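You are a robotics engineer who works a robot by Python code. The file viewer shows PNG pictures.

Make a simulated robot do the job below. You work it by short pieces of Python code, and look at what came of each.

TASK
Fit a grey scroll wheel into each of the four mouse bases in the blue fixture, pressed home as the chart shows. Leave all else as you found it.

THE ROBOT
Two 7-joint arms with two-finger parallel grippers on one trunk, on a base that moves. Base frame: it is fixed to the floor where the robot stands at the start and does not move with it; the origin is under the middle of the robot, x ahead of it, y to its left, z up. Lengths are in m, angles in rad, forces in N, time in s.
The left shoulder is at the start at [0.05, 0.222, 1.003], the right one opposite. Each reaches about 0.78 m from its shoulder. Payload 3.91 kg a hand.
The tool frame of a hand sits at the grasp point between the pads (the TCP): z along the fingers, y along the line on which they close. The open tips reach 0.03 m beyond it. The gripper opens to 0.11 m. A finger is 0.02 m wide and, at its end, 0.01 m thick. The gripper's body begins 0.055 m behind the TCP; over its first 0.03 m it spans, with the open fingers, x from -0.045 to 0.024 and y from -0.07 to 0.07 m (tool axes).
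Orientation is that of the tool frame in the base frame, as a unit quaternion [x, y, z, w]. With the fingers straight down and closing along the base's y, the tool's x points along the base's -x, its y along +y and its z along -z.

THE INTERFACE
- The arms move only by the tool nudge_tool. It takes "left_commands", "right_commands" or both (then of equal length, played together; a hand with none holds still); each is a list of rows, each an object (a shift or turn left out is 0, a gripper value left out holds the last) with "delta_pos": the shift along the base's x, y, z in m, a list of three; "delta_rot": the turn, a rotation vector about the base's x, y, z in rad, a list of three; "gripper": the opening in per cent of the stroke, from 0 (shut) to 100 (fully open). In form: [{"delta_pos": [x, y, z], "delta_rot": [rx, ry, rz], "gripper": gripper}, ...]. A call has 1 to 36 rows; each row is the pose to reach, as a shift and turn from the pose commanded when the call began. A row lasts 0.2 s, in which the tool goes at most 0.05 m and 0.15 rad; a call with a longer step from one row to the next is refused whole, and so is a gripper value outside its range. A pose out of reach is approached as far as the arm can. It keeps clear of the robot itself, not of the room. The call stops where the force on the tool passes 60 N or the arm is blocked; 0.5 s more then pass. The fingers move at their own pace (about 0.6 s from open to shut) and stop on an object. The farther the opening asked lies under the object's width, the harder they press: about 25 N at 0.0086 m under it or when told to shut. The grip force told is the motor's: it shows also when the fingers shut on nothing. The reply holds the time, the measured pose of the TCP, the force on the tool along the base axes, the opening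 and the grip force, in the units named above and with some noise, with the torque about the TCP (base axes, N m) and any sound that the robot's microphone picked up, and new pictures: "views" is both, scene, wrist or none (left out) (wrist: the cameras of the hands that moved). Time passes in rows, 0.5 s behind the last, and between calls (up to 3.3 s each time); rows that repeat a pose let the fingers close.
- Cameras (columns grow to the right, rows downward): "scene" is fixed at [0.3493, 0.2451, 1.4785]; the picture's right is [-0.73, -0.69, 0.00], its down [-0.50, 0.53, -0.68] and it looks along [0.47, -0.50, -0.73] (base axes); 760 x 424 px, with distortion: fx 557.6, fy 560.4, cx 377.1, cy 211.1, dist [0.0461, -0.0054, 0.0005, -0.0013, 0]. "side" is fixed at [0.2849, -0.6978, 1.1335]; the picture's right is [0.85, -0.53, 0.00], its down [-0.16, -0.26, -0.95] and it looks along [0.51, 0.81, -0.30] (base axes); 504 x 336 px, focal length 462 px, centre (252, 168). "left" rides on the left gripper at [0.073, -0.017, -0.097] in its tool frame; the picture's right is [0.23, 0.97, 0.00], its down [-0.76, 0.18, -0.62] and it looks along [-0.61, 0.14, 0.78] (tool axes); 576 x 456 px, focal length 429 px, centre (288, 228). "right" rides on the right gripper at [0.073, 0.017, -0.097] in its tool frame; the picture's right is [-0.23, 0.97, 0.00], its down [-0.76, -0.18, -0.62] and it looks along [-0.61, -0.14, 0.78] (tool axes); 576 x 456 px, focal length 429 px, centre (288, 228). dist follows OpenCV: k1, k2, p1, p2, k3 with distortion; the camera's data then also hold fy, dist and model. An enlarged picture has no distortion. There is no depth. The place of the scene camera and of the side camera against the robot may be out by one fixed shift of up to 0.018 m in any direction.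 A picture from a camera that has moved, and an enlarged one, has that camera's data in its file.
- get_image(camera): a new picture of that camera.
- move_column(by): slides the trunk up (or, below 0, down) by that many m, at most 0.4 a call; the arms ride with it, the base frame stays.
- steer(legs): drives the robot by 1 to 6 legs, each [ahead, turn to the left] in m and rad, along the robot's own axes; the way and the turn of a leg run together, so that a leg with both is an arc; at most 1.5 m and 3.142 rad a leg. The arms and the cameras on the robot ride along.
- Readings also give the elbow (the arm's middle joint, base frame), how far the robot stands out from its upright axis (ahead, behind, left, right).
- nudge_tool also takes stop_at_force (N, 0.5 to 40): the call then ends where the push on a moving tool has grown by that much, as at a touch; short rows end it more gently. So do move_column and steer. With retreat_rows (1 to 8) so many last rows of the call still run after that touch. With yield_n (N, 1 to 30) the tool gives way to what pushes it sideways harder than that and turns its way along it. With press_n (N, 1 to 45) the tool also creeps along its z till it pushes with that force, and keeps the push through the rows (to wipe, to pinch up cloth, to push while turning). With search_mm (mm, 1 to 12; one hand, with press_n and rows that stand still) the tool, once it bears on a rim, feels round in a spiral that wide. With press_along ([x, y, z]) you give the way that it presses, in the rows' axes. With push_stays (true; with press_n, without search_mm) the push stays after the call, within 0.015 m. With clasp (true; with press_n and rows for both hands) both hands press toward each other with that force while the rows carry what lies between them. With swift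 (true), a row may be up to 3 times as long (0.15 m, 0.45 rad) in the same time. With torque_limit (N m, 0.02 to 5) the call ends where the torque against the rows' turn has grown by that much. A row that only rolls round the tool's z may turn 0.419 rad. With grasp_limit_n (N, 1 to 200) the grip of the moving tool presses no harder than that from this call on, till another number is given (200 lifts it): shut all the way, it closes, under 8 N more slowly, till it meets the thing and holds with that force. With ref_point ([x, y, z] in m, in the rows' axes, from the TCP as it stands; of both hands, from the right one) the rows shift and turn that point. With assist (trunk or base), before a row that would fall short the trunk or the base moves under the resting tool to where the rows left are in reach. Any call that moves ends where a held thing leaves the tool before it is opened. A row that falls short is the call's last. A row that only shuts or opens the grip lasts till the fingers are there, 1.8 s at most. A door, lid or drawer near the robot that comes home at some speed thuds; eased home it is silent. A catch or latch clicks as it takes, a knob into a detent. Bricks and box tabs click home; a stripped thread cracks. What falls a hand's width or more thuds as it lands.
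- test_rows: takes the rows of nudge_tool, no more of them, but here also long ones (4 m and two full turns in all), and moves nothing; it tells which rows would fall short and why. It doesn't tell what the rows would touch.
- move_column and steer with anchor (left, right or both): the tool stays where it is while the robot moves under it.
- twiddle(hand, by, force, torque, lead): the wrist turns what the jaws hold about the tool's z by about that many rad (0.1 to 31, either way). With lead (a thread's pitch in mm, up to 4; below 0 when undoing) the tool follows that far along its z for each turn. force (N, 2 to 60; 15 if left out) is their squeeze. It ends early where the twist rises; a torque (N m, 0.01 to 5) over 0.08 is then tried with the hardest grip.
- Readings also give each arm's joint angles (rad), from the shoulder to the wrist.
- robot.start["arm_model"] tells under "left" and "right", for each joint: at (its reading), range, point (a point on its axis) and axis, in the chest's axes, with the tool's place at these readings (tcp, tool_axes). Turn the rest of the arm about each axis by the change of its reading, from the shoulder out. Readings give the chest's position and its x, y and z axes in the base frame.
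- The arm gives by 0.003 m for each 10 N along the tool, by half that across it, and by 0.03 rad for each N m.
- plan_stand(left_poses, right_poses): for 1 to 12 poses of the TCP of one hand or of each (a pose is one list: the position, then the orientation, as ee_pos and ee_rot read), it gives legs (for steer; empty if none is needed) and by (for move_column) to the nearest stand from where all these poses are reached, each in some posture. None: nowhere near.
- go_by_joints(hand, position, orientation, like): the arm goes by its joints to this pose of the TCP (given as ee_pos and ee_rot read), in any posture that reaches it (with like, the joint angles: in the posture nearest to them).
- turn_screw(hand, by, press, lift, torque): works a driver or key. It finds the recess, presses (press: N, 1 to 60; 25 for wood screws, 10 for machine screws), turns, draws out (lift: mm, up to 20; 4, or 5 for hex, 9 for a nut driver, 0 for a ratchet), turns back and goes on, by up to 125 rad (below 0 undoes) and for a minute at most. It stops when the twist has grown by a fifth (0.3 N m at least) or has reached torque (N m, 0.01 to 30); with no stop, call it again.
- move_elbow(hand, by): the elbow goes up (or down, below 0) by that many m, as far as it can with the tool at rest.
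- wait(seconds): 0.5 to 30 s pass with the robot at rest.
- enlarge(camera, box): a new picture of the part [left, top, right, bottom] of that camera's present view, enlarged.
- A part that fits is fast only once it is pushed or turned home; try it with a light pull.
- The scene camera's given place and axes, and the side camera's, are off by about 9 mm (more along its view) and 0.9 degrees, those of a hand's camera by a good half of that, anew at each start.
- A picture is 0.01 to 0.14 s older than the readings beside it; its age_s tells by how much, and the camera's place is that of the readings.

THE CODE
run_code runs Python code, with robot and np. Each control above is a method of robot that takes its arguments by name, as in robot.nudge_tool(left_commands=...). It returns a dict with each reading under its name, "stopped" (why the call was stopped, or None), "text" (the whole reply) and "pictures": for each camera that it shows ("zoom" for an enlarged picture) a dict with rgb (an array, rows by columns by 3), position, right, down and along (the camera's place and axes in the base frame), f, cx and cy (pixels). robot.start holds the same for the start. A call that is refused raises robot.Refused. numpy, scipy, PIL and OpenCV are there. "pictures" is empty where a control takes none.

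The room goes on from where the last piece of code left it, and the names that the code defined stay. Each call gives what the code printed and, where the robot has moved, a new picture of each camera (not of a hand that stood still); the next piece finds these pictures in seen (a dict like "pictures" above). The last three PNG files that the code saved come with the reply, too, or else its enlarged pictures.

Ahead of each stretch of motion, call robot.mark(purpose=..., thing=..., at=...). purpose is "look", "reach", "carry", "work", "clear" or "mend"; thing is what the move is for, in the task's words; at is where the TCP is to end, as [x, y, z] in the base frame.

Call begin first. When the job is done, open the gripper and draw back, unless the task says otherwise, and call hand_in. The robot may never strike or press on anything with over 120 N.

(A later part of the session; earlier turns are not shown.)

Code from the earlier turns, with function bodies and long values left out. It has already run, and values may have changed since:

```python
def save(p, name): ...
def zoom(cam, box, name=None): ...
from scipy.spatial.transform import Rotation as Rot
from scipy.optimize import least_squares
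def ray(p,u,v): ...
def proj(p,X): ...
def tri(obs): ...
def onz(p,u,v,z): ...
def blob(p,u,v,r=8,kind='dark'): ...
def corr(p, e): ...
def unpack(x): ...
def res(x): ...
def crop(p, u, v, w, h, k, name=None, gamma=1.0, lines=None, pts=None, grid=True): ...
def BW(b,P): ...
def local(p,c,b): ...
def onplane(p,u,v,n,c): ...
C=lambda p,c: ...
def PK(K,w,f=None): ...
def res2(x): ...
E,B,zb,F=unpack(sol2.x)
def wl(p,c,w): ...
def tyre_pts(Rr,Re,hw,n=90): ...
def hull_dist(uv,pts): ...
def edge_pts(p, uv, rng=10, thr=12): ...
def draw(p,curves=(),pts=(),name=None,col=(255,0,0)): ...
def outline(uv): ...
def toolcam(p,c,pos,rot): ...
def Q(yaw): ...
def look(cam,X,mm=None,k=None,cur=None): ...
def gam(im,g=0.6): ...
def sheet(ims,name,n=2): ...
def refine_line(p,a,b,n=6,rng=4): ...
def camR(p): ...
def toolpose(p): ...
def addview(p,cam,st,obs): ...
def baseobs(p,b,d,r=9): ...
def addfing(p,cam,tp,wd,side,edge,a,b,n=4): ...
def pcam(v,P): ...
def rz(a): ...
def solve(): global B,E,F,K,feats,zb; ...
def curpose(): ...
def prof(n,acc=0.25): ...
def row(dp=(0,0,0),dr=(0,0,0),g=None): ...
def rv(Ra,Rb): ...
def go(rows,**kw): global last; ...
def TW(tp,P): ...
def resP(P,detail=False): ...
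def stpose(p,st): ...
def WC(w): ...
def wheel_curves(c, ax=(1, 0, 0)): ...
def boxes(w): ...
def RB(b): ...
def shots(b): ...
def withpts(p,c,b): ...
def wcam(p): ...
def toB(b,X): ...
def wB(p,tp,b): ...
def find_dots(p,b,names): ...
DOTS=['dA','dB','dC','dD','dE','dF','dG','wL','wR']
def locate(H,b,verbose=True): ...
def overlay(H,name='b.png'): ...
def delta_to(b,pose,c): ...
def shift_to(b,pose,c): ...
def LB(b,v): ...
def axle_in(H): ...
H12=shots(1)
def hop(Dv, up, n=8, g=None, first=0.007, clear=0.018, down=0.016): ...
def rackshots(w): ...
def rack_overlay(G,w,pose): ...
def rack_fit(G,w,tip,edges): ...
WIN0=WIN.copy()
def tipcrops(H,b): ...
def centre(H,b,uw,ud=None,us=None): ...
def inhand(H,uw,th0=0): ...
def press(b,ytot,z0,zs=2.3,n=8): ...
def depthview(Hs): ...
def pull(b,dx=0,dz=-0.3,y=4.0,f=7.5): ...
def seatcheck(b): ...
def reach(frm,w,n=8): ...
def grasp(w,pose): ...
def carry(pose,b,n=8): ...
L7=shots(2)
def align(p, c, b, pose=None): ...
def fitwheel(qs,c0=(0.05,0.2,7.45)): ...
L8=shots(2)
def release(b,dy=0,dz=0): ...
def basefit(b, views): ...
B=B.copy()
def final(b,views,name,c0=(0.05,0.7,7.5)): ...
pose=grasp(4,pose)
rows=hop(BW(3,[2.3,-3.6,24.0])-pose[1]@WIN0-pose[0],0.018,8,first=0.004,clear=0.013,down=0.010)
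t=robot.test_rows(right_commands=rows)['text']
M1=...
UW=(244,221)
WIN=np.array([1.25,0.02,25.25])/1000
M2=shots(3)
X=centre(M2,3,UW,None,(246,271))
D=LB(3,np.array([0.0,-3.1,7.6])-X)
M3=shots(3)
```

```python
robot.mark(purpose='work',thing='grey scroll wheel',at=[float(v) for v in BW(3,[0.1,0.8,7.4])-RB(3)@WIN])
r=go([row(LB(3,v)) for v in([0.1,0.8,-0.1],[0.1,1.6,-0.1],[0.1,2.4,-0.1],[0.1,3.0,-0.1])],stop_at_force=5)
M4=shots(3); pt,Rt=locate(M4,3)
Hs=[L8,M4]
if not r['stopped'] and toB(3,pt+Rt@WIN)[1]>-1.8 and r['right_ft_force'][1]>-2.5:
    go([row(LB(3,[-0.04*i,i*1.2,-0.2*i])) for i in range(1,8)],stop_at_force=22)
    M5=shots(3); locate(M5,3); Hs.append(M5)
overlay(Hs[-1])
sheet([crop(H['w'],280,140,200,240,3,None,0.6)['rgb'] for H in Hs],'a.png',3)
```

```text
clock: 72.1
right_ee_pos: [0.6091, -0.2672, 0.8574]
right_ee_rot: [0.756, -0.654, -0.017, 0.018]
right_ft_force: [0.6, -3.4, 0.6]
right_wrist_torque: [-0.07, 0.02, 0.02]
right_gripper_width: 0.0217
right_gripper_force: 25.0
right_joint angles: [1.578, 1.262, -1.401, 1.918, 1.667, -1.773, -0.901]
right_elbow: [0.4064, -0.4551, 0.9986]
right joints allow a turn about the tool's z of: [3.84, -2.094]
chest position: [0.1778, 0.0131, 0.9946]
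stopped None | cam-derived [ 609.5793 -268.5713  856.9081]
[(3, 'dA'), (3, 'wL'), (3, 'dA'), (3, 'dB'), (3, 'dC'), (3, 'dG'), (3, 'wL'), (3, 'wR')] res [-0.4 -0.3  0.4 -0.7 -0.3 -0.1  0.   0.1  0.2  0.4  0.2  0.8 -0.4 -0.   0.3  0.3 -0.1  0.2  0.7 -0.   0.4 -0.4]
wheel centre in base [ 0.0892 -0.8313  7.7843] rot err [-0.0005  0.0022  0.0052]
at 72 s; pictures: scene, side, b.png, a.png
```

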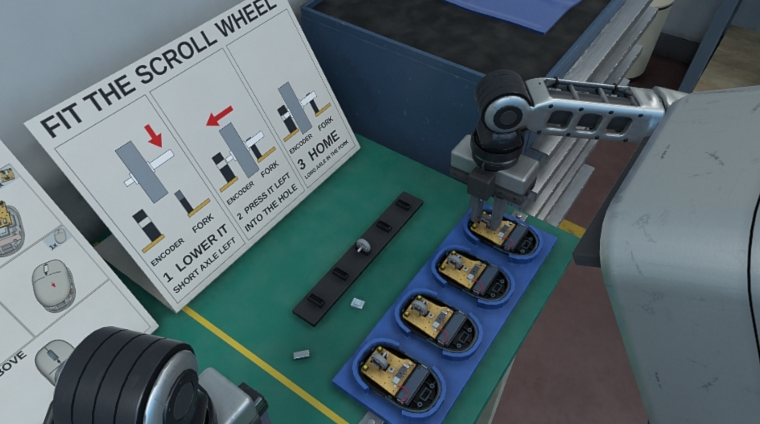

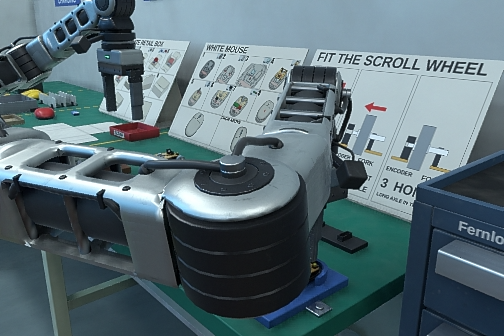

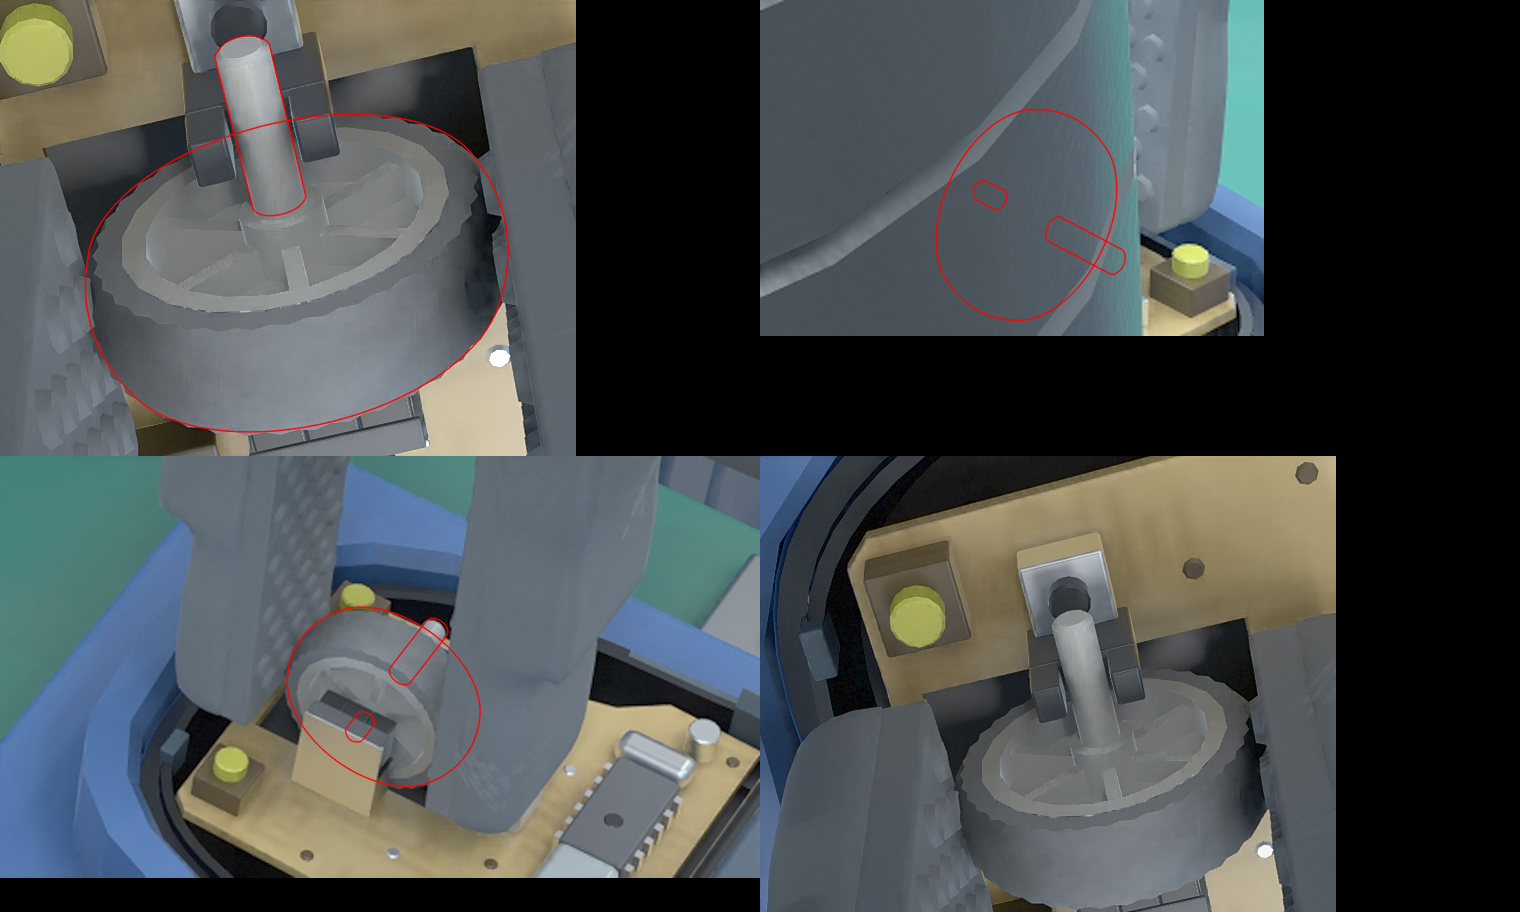

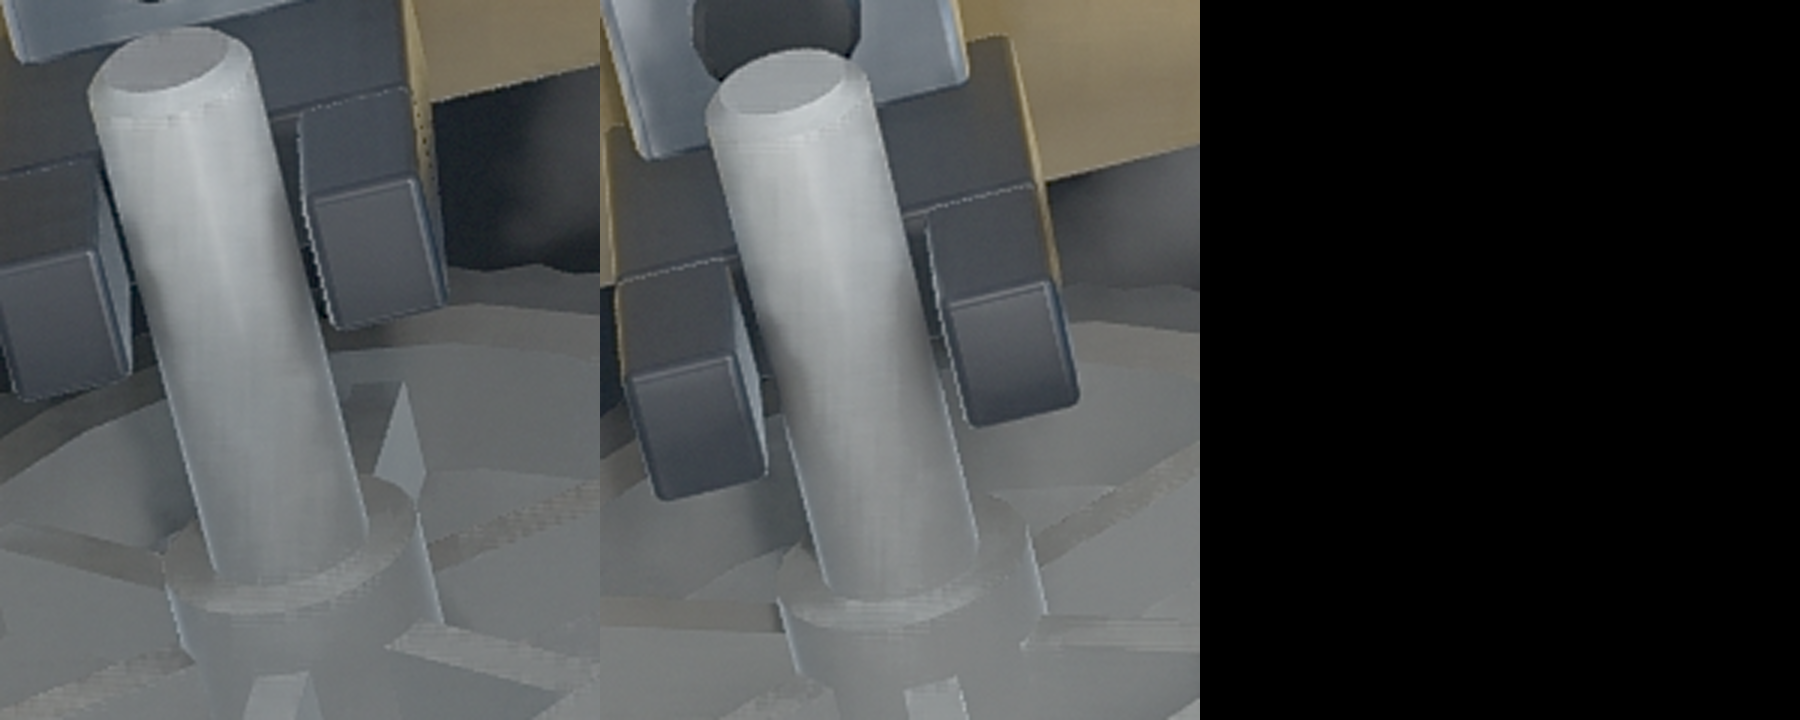

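```python
go([row(LB(3,[-0.04*i,i*1.0,-0.2*i])) for i in range(1,8)],stop_at_force=22)
M5=shots(3); locate(M5,3); overlay(M5)
sheet([crop(H['w'],280,135,200,240,3,None,0.6)['rgb'] for H in (H12,L8,M5)],'a.png',3)
```

```text
clock: 73.7
right_ee_pos: [0.6094, -0.2665, 0.8588]
right_ee_rot: [0.755, -0.656, -0.011, 0.021]
right_ft_force: [1.1, -14.5, 6.4]
right_wrist_torque: [-0.38, 0.03, 0.04]
right_gripper_width: 0.0217
right_gripper_force: 25.0
right_joint angles: [1.578, 1.251, -1.4, 1.922, 1.658, -1.782, -0.883]
right_elbow: [0.4101, -0.4571, 1.0016]
right joints allow a turn about the tool's z of: [3.84, -2.094]
chest position: [0.1763, 0.0142, 0.9953]
stopped None | cam-derived [ 609.6405 -265.8248  858.9042]
[(3, 'dA'), (3, 'dB'), (3, 'wL'), (3, 'dA'), (3, 'dB'), (3, 'dC'), (3, 'dG'), (3, 'wR')] res [ 0.4 -0.6 -0.3 -0.3  0.8  1.4  0.6 -0.8 -0.1 -0.3 -2.3  0.4 -0.6  2.4  0.  -0.3 -0.2 -1.3 -0.4  0.7  0.2 -0.2]
wheel centre in base [ 0.085  -0.3922  8.2471] rot err [0.0082 0.0021 0.0101]
at 74 s; pictures: scene, side, b.png, a.png
```

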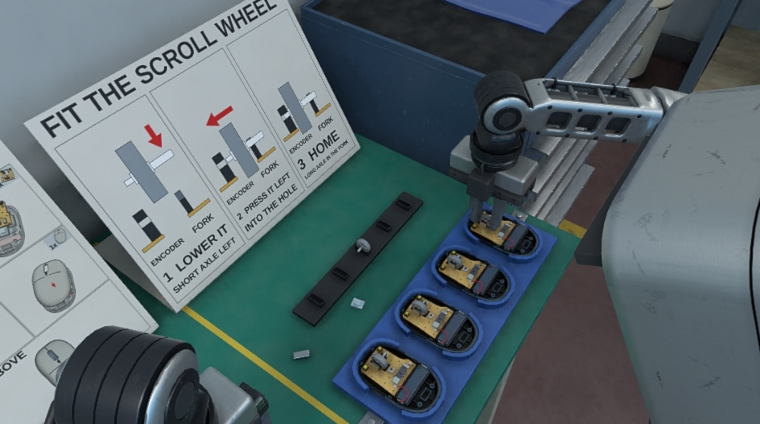

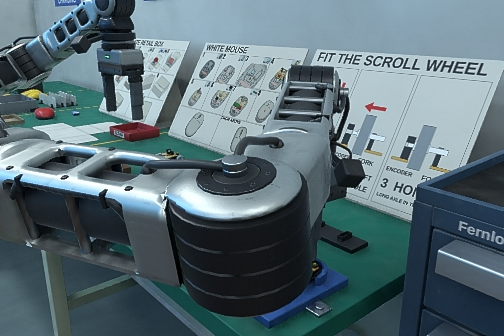

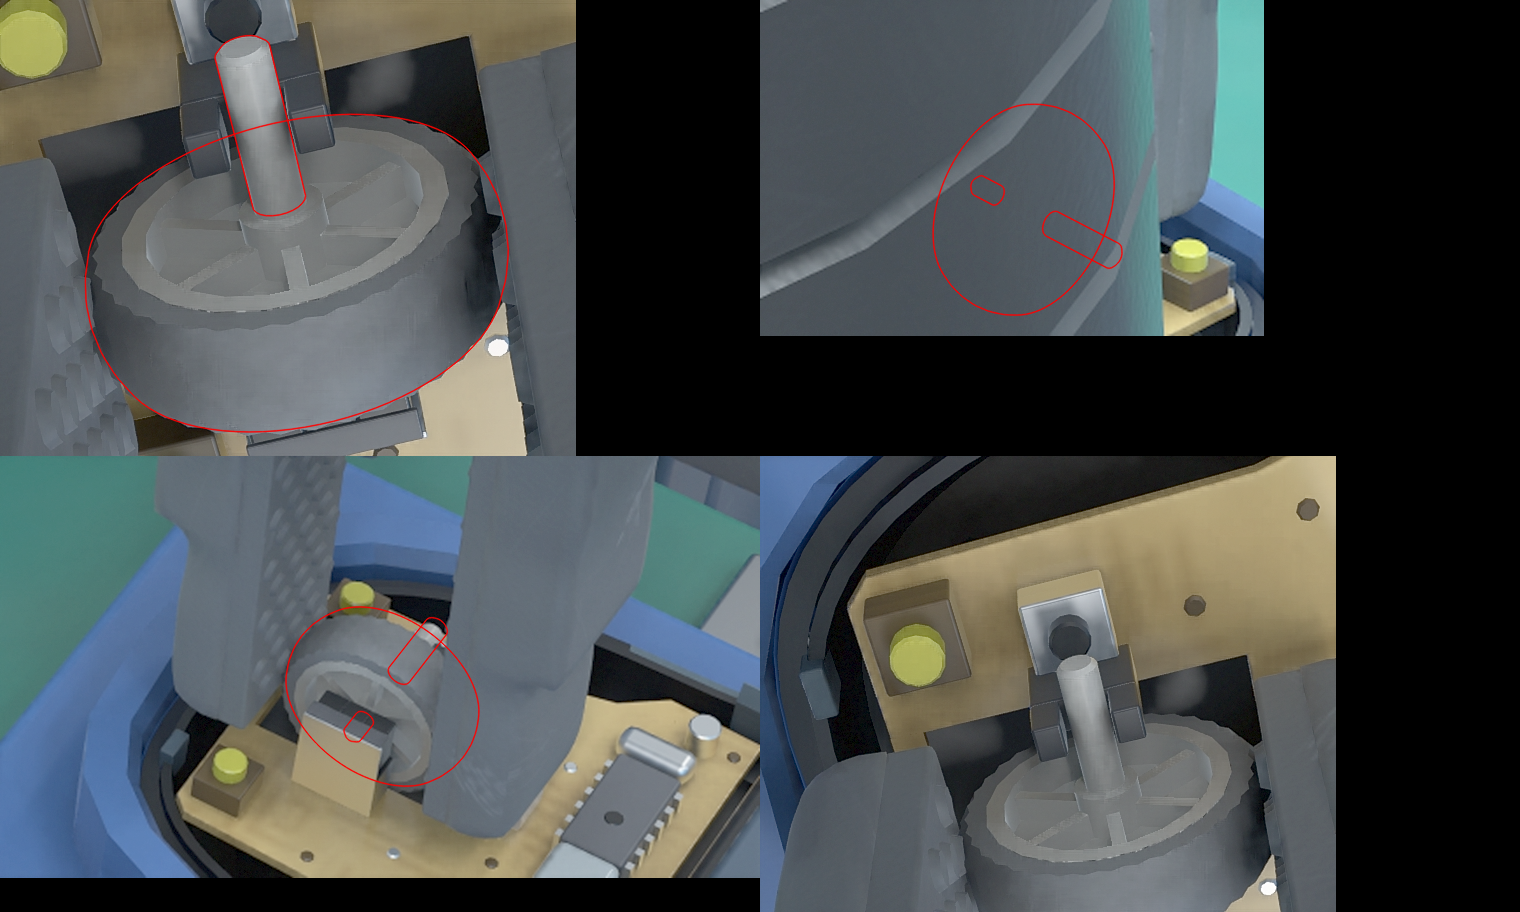

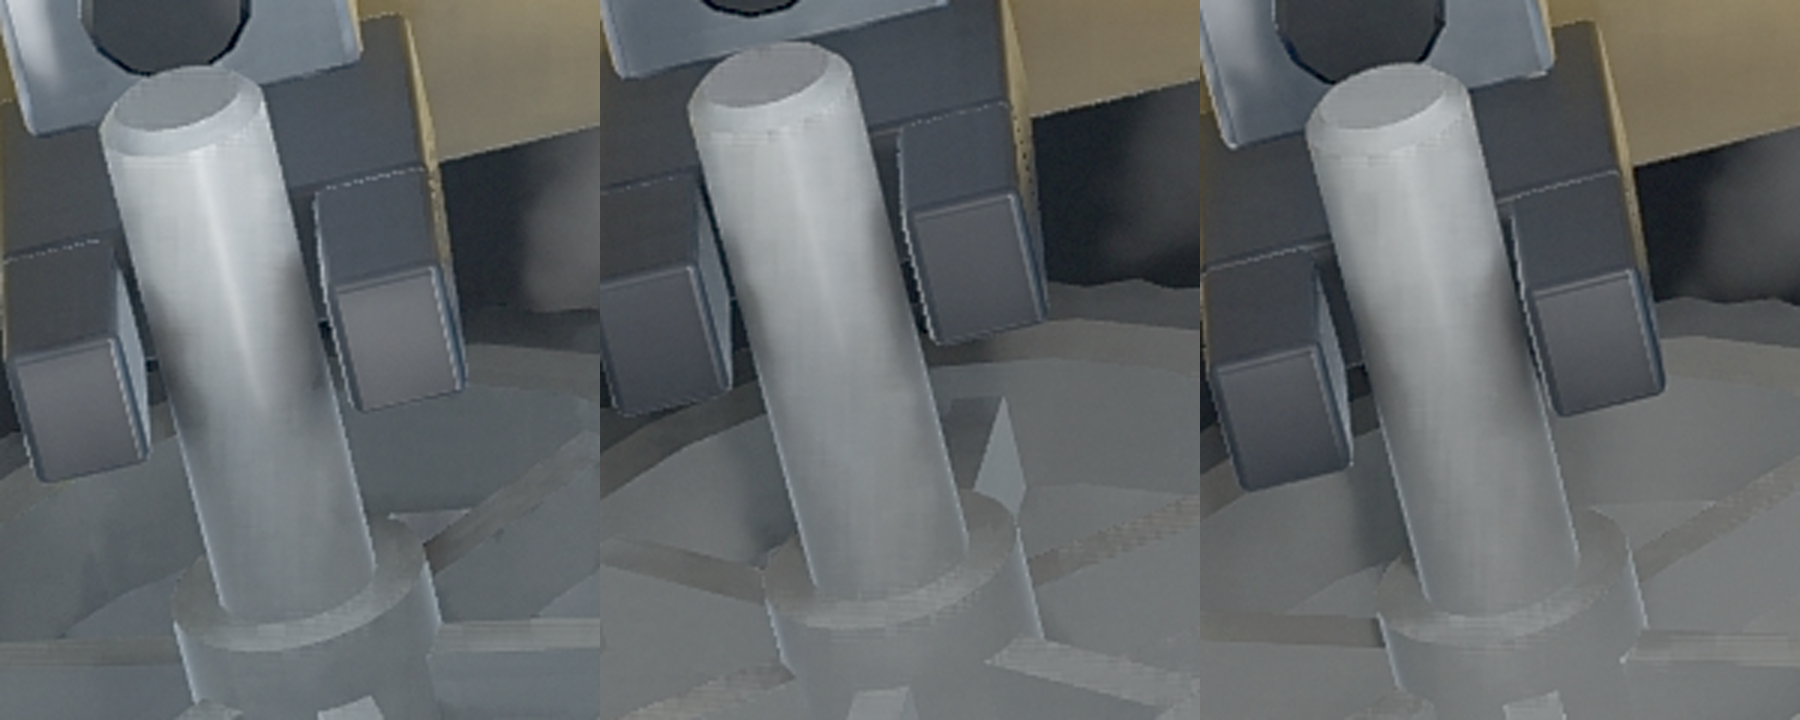

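```python
go([row(LB(3,[0,i*1.0,0.25*i])) for i in range(1,4)],stop_at_force=12)
M6=shots(3); locate(M6,3); overlay(M6)
sheet([crop(H['w'],280,135,200,240,3,None,0.6)['rgb'] for H in (H12,L8,M6)],'a.png',3)
```

```text
clock: 74.6
right_ee_pos: [0.6093, -0.2652, 0.8581]
right_ee_rot: [0.754, -0.656, -0.01, 0.024]
right_ft_force: [2.4, -18.3, 5.2]
right_wrist_torque: [-0.53, -0.03, 0.04]
right_gripper_width: 0.0216
right_gripper_force: 25.3
right_joint angles: [1.581, 1.246, -1.4, 1.927, 1.655, -1.789, -0.871]
right_elbow: [0.4113, -0.4554, 1.0018]
right joints allow a turn about the tool's z of: [3.84, -2.094]
chest position: [0.1765, 0.0139, 0.9952]
stopped None | cam-derived [ 609.4051 -263.9399  858.9874]
[(3, 'wL'), (3, 'dG'), (3, 'wL')] res [-0.3 -0.4  0.1  4.3  0.3 -0.6 -0.2 -1.5 -0.3 -0.1  0.3 -0.4]
wheel centre in base [0.0861 0.9381 8.4366] rot err [0.0168 0.0034 0.0117]
at 75 s; pictures: scene, side, b.png, a.png
```

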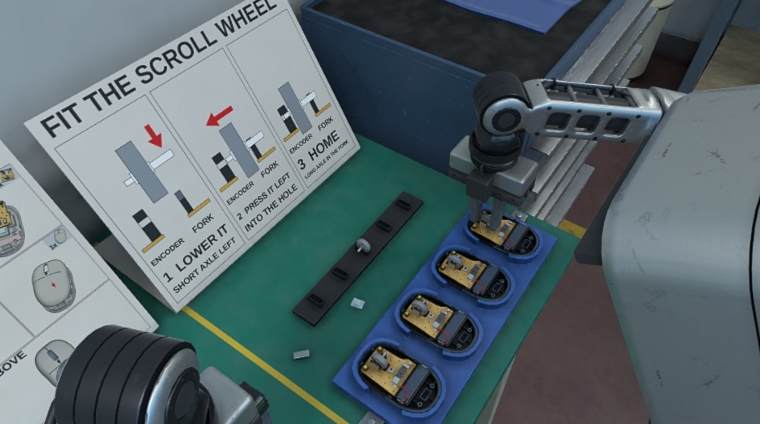

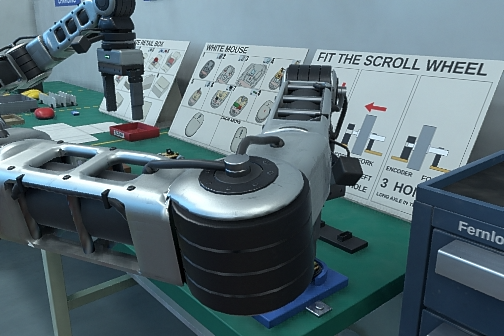

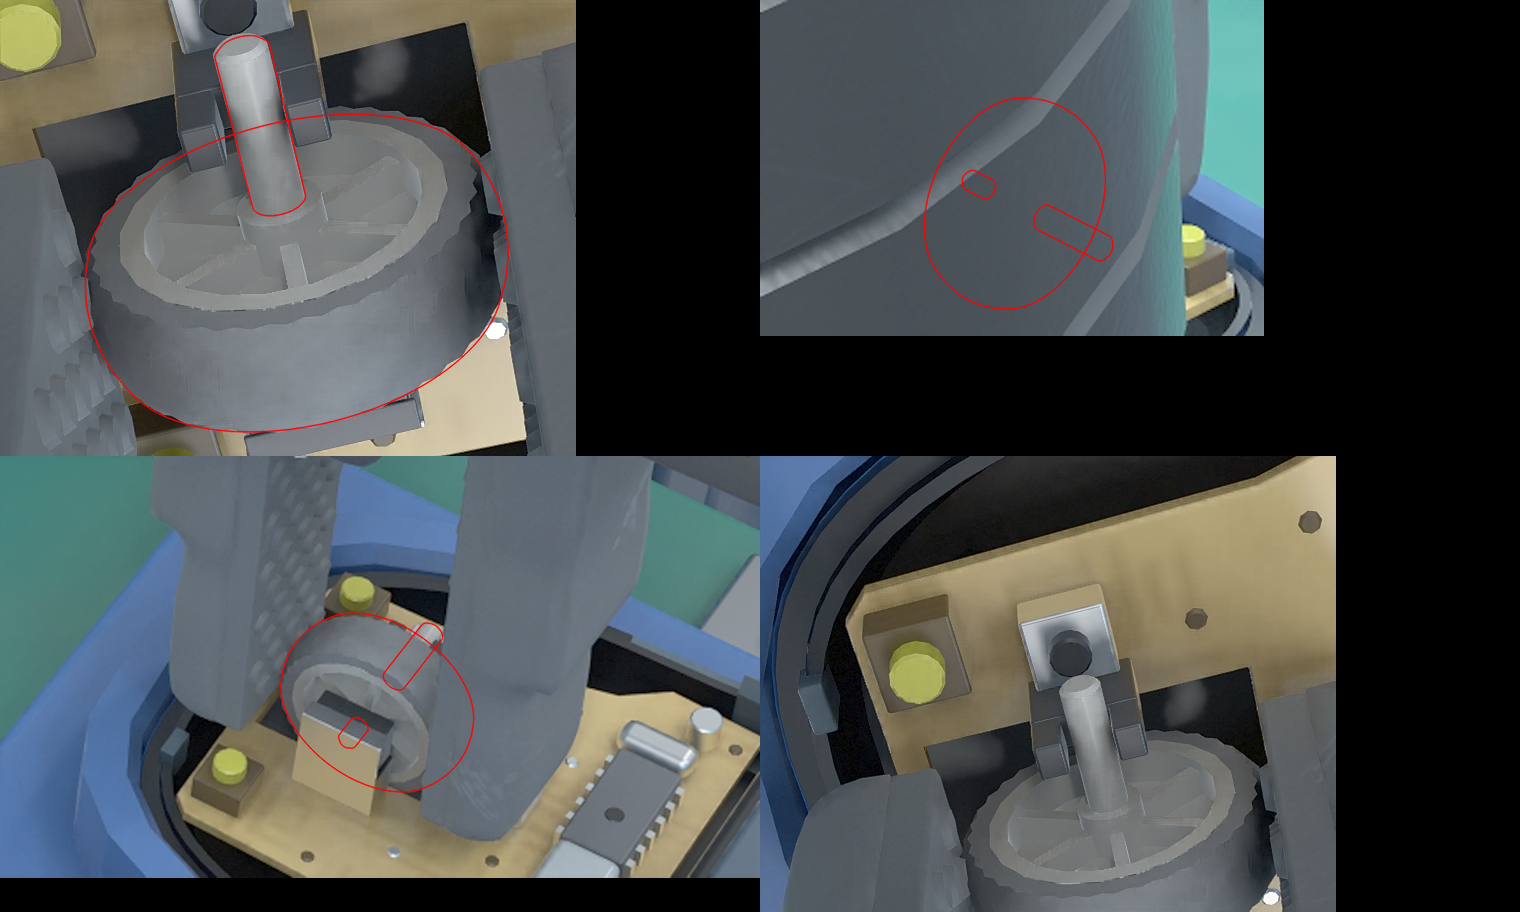

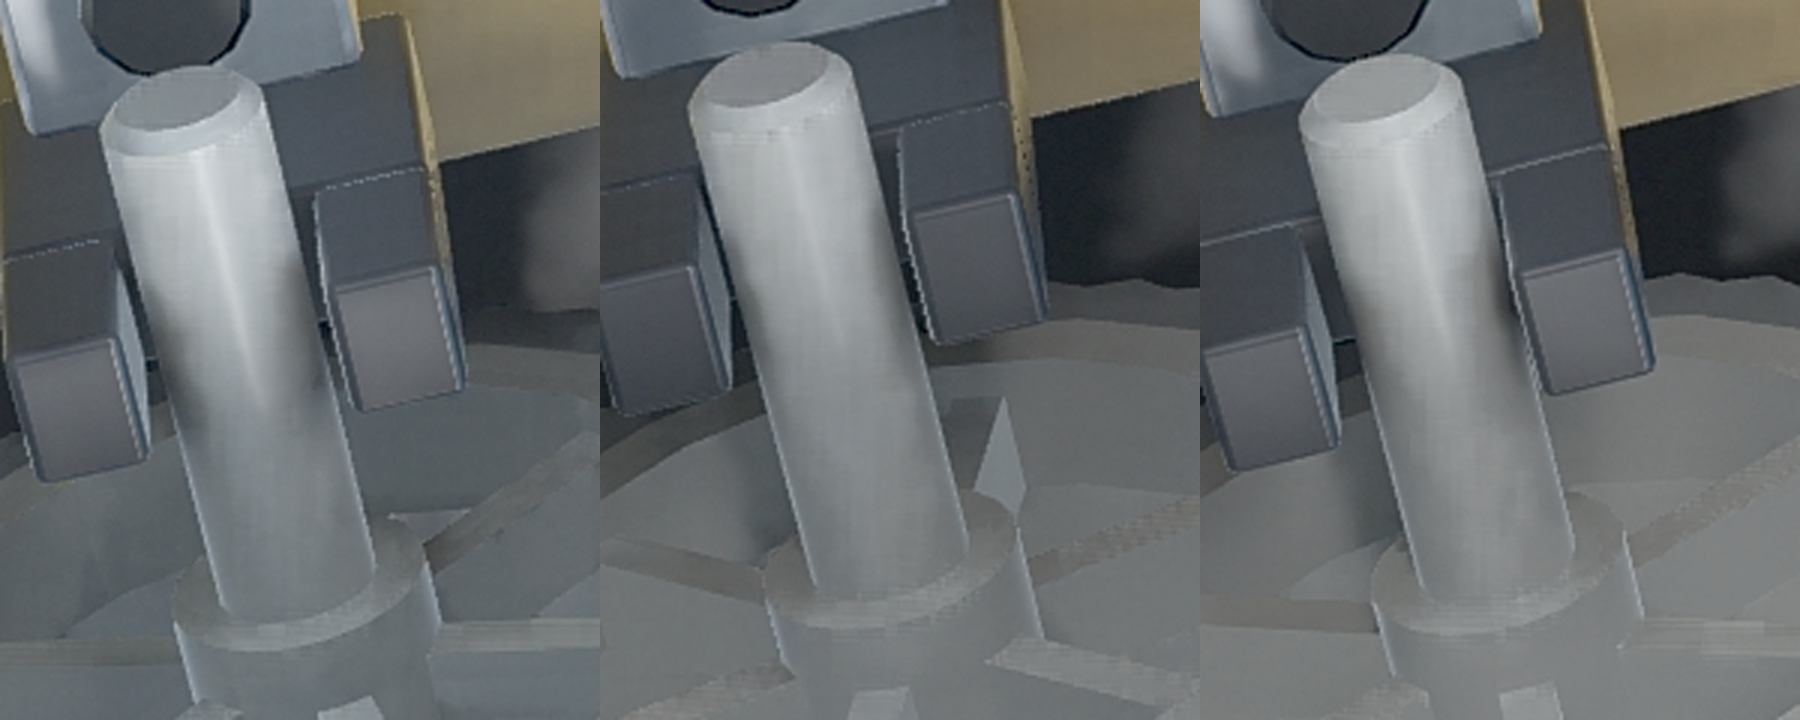

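```python
go([row(LB(3,[0,i*0.7,-0.2*i])) for i in range(1,4)],stop_at_force=12)
M7=shots(3); locate(M7,3); overlay(M7)
sheet([crop(H['w'],280,130,200,240,3,None,0.6)['rgb'] for H in (L8,M6,M7)],'a.png',3)
```

```text
clock: 75.5
right_ee_pos: [0.6083, -0.2617, 0.8597]
right_ee_rot: [0.755, -0.656, -0.01, 0.024]
right_ft_force: [1.1, -17.5, 9.1]
right_wrist_torque: [-0.48, -0.02, 0.05]
right_gripper_width: 0.022
right_gripper_force: 25.1
right_joint angles: [1.58, 1.241, -1.398, 1.927, 1.656, -1.789, -0.867]
right_elbow: [0.4149, -0.4546, 0.9969]
right joints allow a turn about the tool's z of: [3.84, -2.094]
chest position: [0.1762, 0.014, 0.9953]
stopped None | cam-derived [ 608.9336 -263.3135  859.8276]
[(3, 'dA'), (3, 'dB'), (3, 'dA'), (3, 'dB'), (3, 'dC'), (3, 'dG')] res [ 1.4  0.3 -0.8 -1.4  1.   0.1 -0.4 -1.2 -7.4  0.7  0.6 23.   0.  -1.2 -1.7  0.4  0.2  0.3]
wheel centre in base [0.0132 1.9951 7.2387] rot err [0.0167 0.0028 0.0081]
at 75 s; pictures: scene, side, b.png, a.png
```

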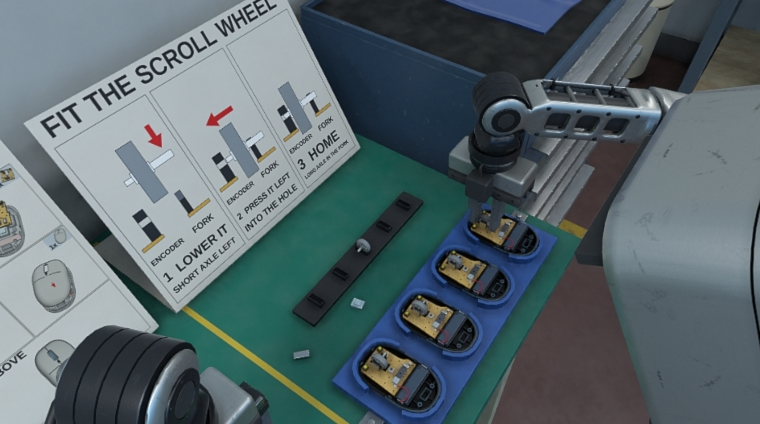

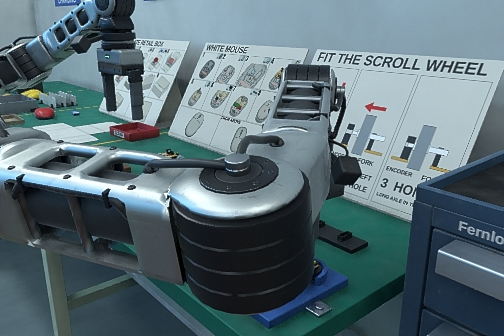

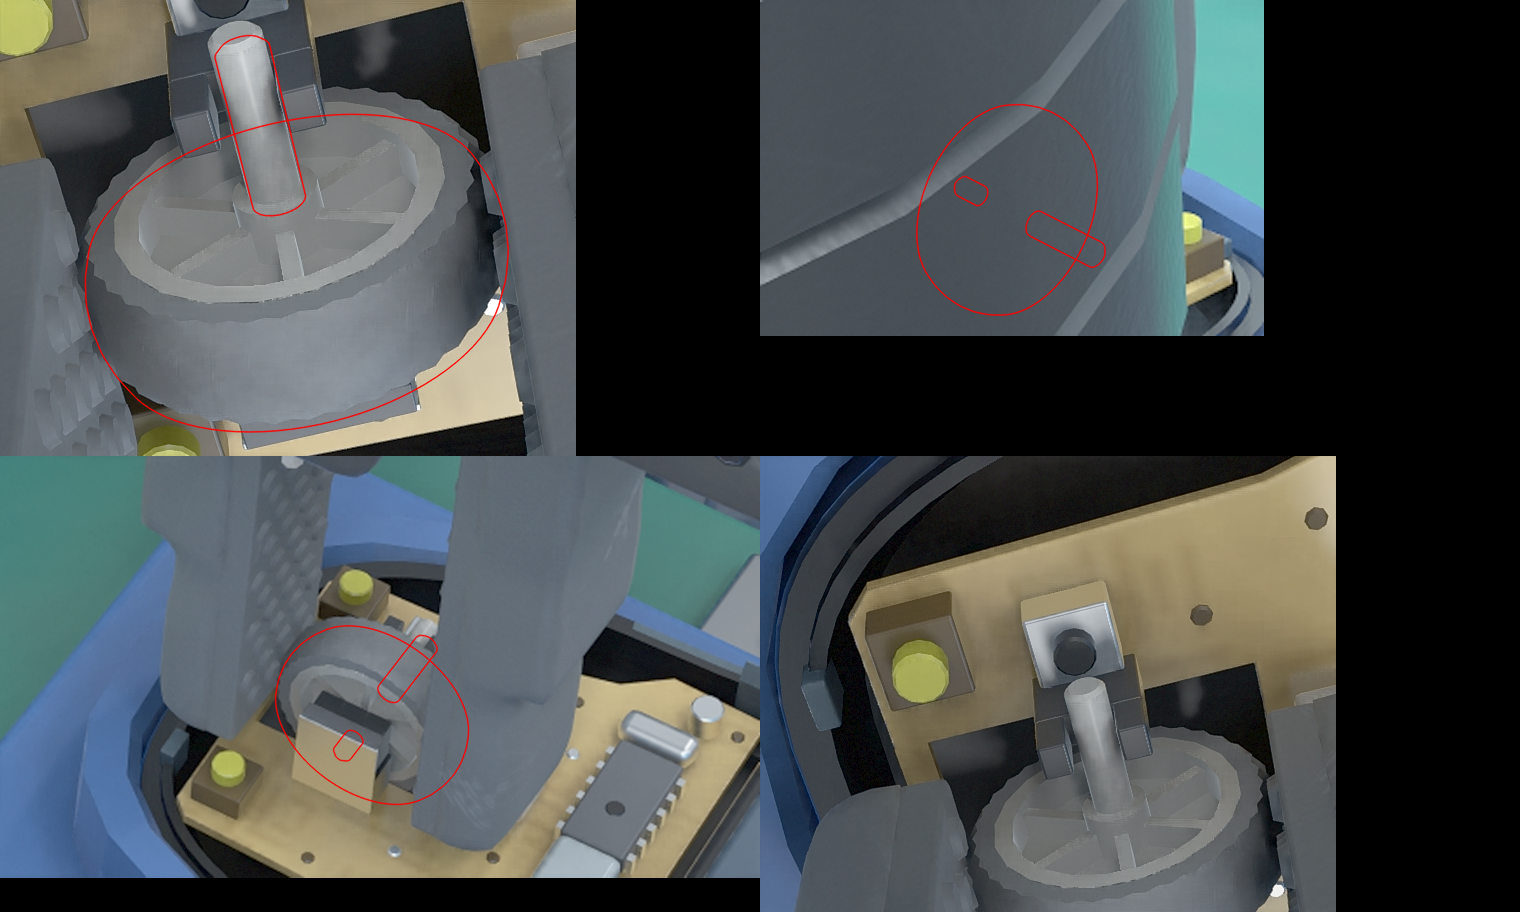

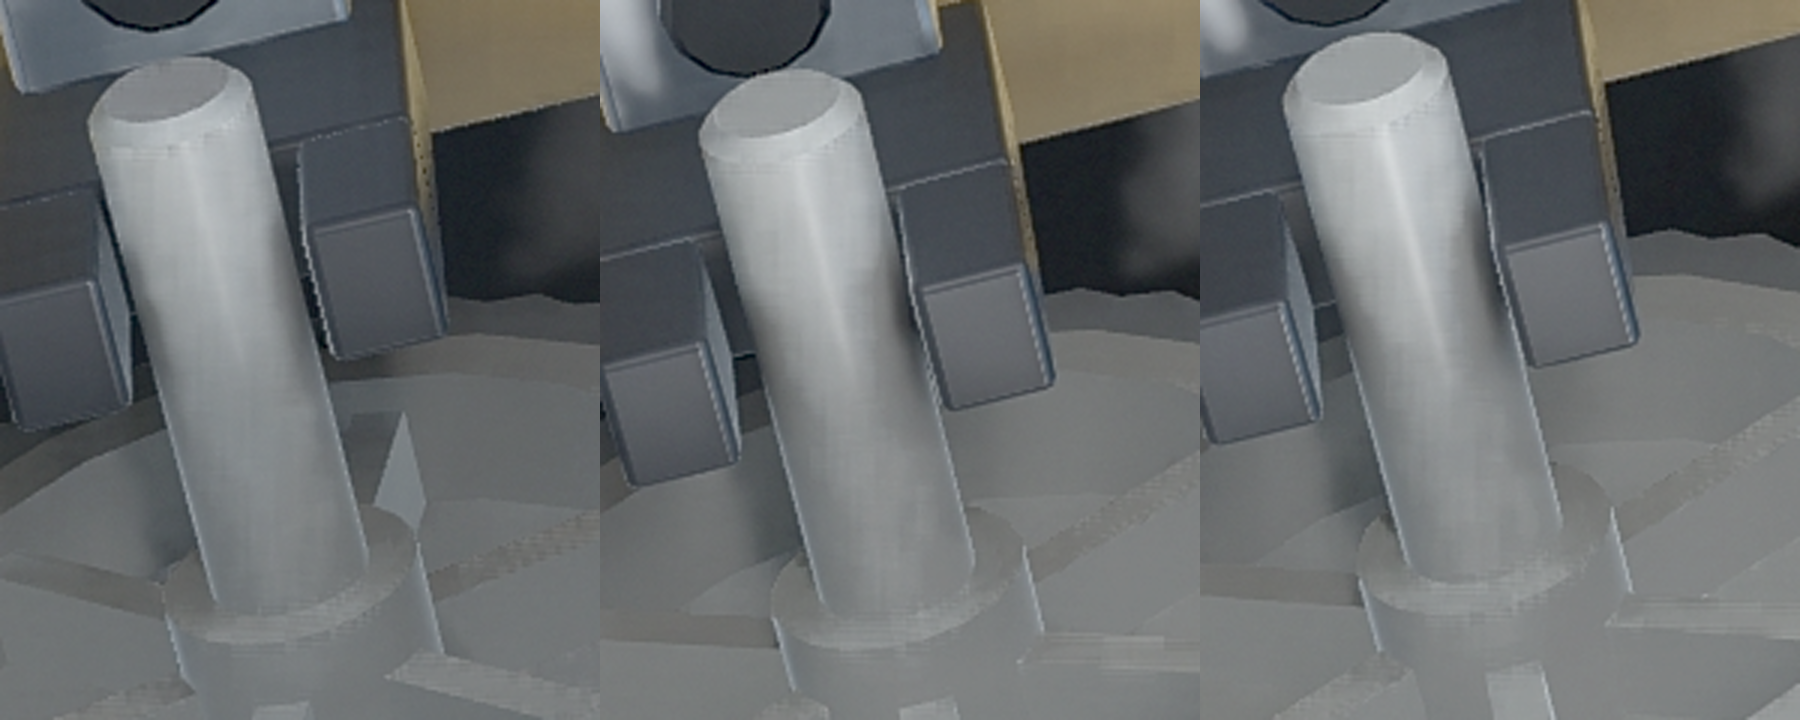

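```python
def base6(H,b):
    # free pose of the base in the tool frame, from dots in the hand camera
    pt,Rt=H['pose']; R0_=Rt.T@rz(B[b,2]); t0=Rt.T@(BW(b,[0,0,0])-pt)*1000
    ob=[]
    for k in 'fr':
        for p,bb,f,u,v in find_dots(H[k],b,DOTS): ob.append((wcam(p),f,np.array([u,v])))
    for k,f,uv in H.get('extra',[]): ob.append((wcam(H[k]),f,np.array(uv)))
    g=lambda x:(Rot.from_rotvec(x[3:]).as_matrix()@R0_,t0+x[:3])
    s=least_squares(lambda x:np.concatenate([proj(q,g(x)[0]@F[f]*1000+g(x)[1])-u for q,f,u in ob]),np.zeros(6),x_scale=[1,1,1,.02,.02,.02],loss='soft_l1')
    print(len(ob),'rms',np.sqrt((s.fun**2).mean()),'base tilt in world',rz(B[b,2]).T@rv(rz(B[b,2]),H['tp'][1]@g(s.x)[0]))
    return g(s.x)
for H in (M7,L7,L8,H12): H['cw']=crop(H['w'],242,53,100,100,5,None,0.8)
sheet([H['cw']['rgb'] for H in (M7,L7,L8,H12)],'a.png',4)
sheet([crop(H['w'],288,228,576,456,2,None,0.6)['rgb'] for H in (M7,)],'b.png',1)
sheet([crop(H['w'],288,228,576,456,2,None,0.6)['rgb'] for H in (L7,)],'c.png',1)
```

```text
at 75 s; pictures: a.png, b.png, c.png
```

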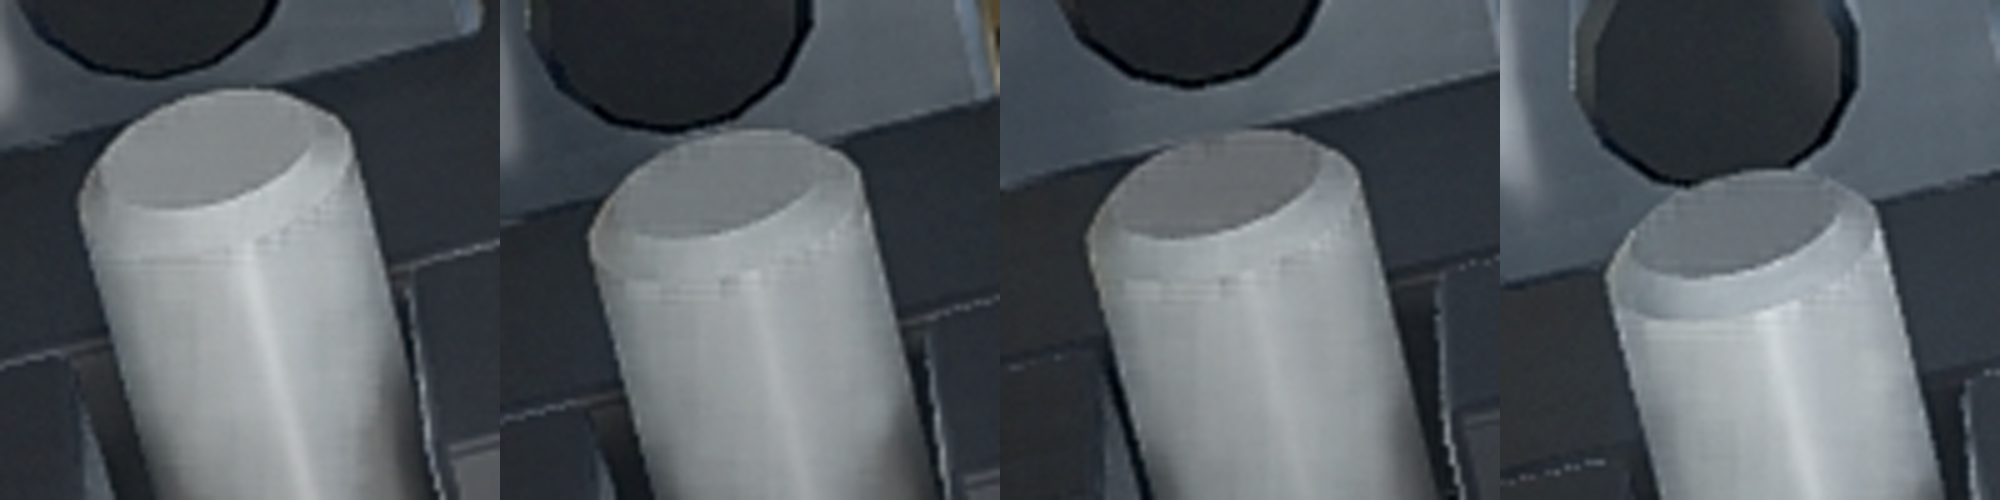

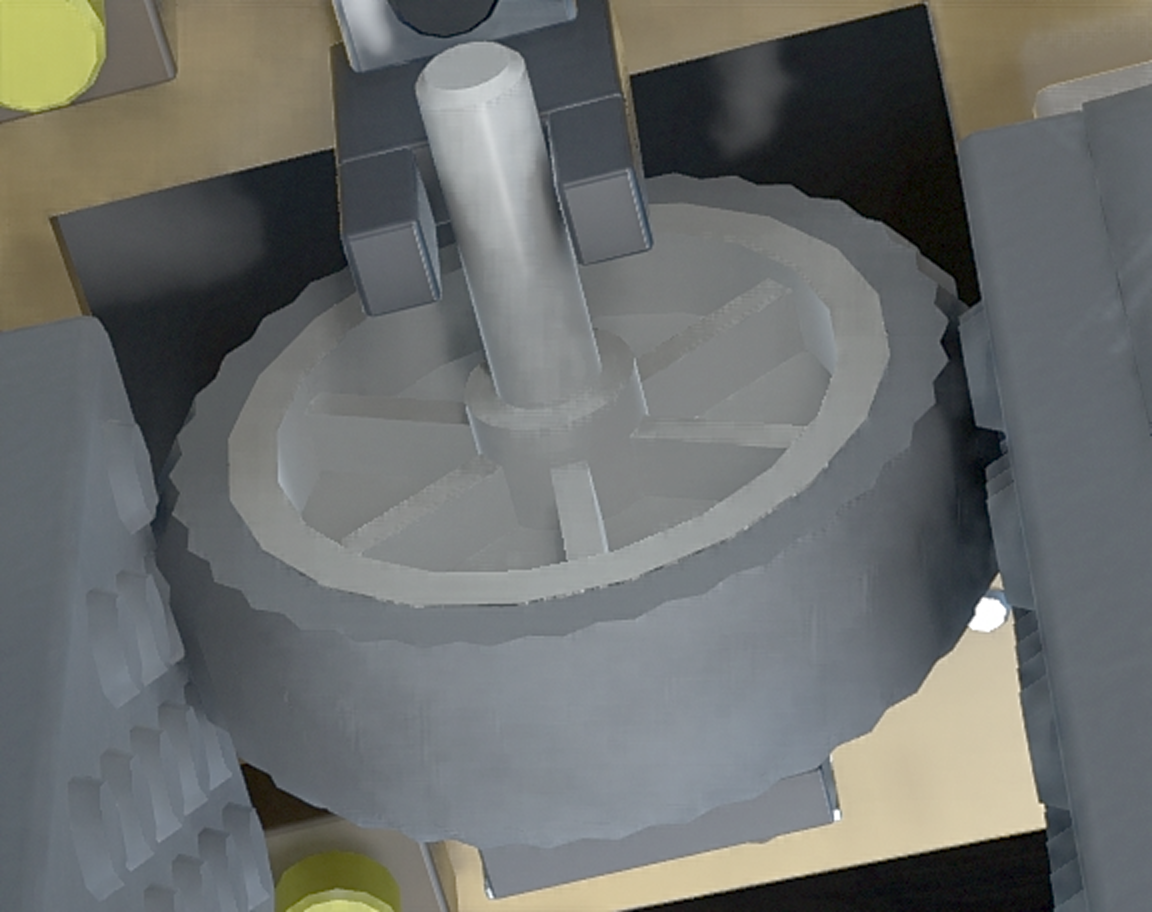

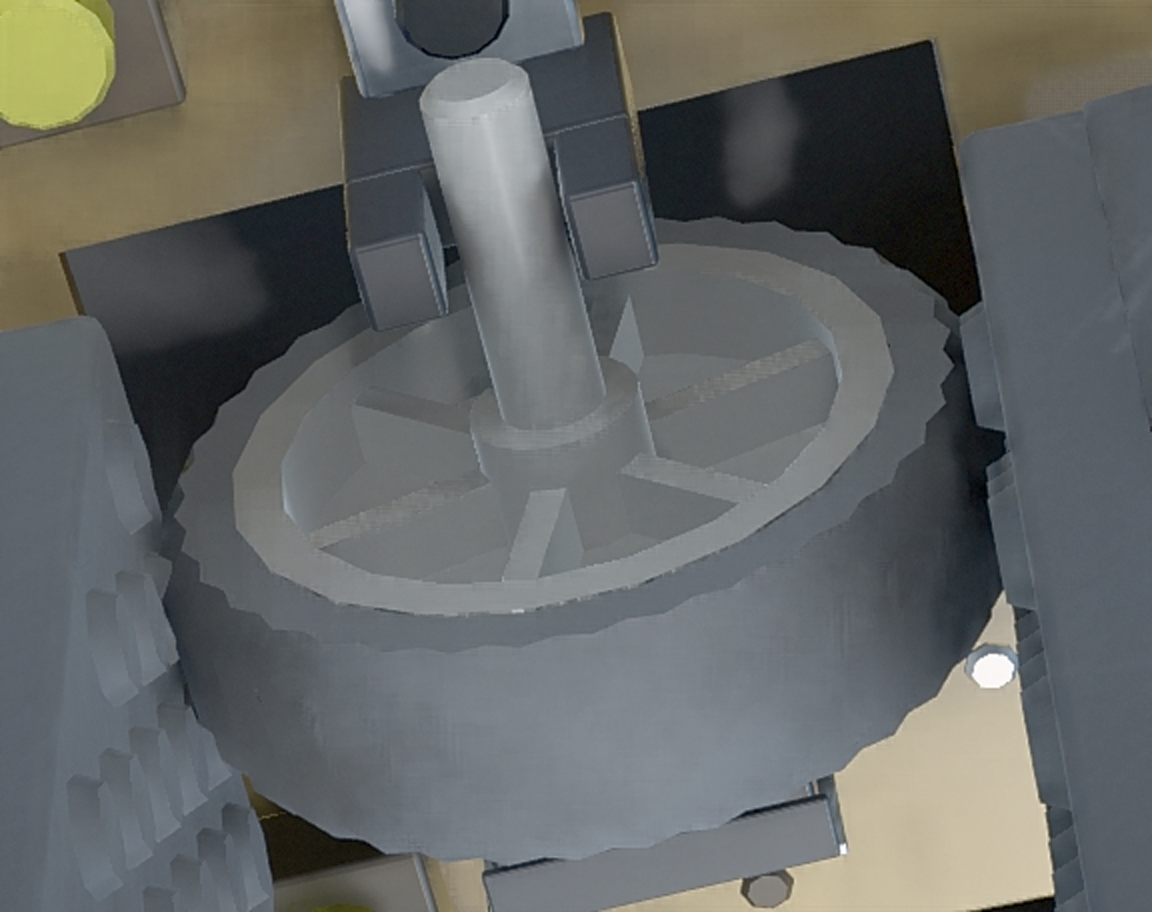

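```python
M7['extra']=[('w',f,np.array(uv)/2) for f,uv in dict(sFR=(50,217),sRR=(929,2),kFrl=(441,299),kFfl=(366,316),kRfl=(580,265),kRrl=(654,248),pTR=(840,821),pTF=(491,899),wL=(989,611)).items()]
L7['extra']=[('w',f,np.array(uv)/2) for f,uv in dict(sFR=(58,253),sRR=(936,39),kFrl=(448,314),kFfl=(373,331),kRfl=(585,281),kRrl=(659,264),pTR=(846,854),wL=(992,666),dD=(767,889)).items()]
for H,b,uw,z in((M7,3,(210,150),24.3),(L7,2,(220,184),24.4)):
    Rb,tb=base6(H,b); WIN=np.array([2.5,0,z])/1000
    x,im=inhand(H,uw,0.06 if b==3 else 0.02)
    ax=np.array([np.cos(x[3]),x[4],-np.sin(x[3])]); c=Rb.T@(x[:3]-tb); a=Rb.T@ax
    d=Rb.T@(x[:3]-wcam(H['w'])['position']); st=c-7*a; c2=c+d*(7.5-st[2])/d[2]
    print('wheel in base',c,'axis',a,'with tip centred',c2)
```

```text
15 rms 0.5289492112194937 base tilt in world [-0.099   0.0166  0.0136]
in hand [ 2.922   0.0434 24.3177  0.0511 -0.0027]
wheel in base [0.0035 0.2351 7.9981] axis [-0.0171 -0.9994 -0.0309] with tip centred [0.0668 0.7393 7.2836]
Traceback (most recent call last):
  File "code86", line 5, in <module>
    Rb,tb=base6(H,b); WIN=np.array([2.5,0,z])/1000
          ~~~~~^^^^^
  File "code85", line 4, in base6
    pt,Rt=H['pose']; R0_=Rt.T@rz(B[b,2]); t0=Rt.T@(BW(b,[0,0,0])-pt)*1000
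          ~^^^^^^^^
KeyError: 'pose'
at 75 s; pictures: none, as the robot has not moved
```

```python
WIN=np.array([2.75,0,24.7])/1000
go([row(LB(3,[0.25*s,-13.0*s,0.35*s]),rz(B[3,2])@np.array([0.042*min(1,s*1.15),0,0])) for s in(0.2,0.45,0.7,0.85,0.94,1)],stop_at_force=26)
M8=shots(3); locate(M8,3); overlay(M8)
sheet([crop(H['w'],280,130,200,240,3,None,0.6)['rgb'] for H in (H12,M7,M8)],'a.png',3)
```

```text
clock: 76.9
right_ee_pos: [0.6086, -0.2651, 0.8573]
right_ee_rot: [0.757, -0.652, -0.037, 0.002]
right_ft_force: [-0.9, 3.2, 1.8]
right_wrist_torque: [0.11, 0.04, -0.09]
right_gripper_width: 0.022
right_gripper_force: 25.2
right_joint angles: [1.562, 1.278, -1.386, 1.904, 1.702, -1.745, -0.929]
right_elbow: [0.4038, -0.4626, 0.9993]
right joints allow a turn about the tool's z of: [3.84, -1.92]
chest position: [0.1768, 0.0143, 0.9943]
stopped None | cam-derived [ 609.5593 -265.876   857.8276]
[(3, 'dA'), (3, 'dB'), (3, 'dA'), (3, 'dB'), (3, 'dC'), (3, 'dG'), (3, 'wR')] res [-0.   0.1  1.1 -0.5  0.   0.1  0.7 -0.4 -0.8 -0.3 -5.3  2.  -0.2  0.3 -0.4 -0.4 -0.4  0.2  0.  -2.1]
wheel centre in base [0.1159 0.9032 7.4558] rot err [-0.0562  0.0045  0.004 ]
at 77 s; pictures: scene, right, side, b.png, a.png
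```

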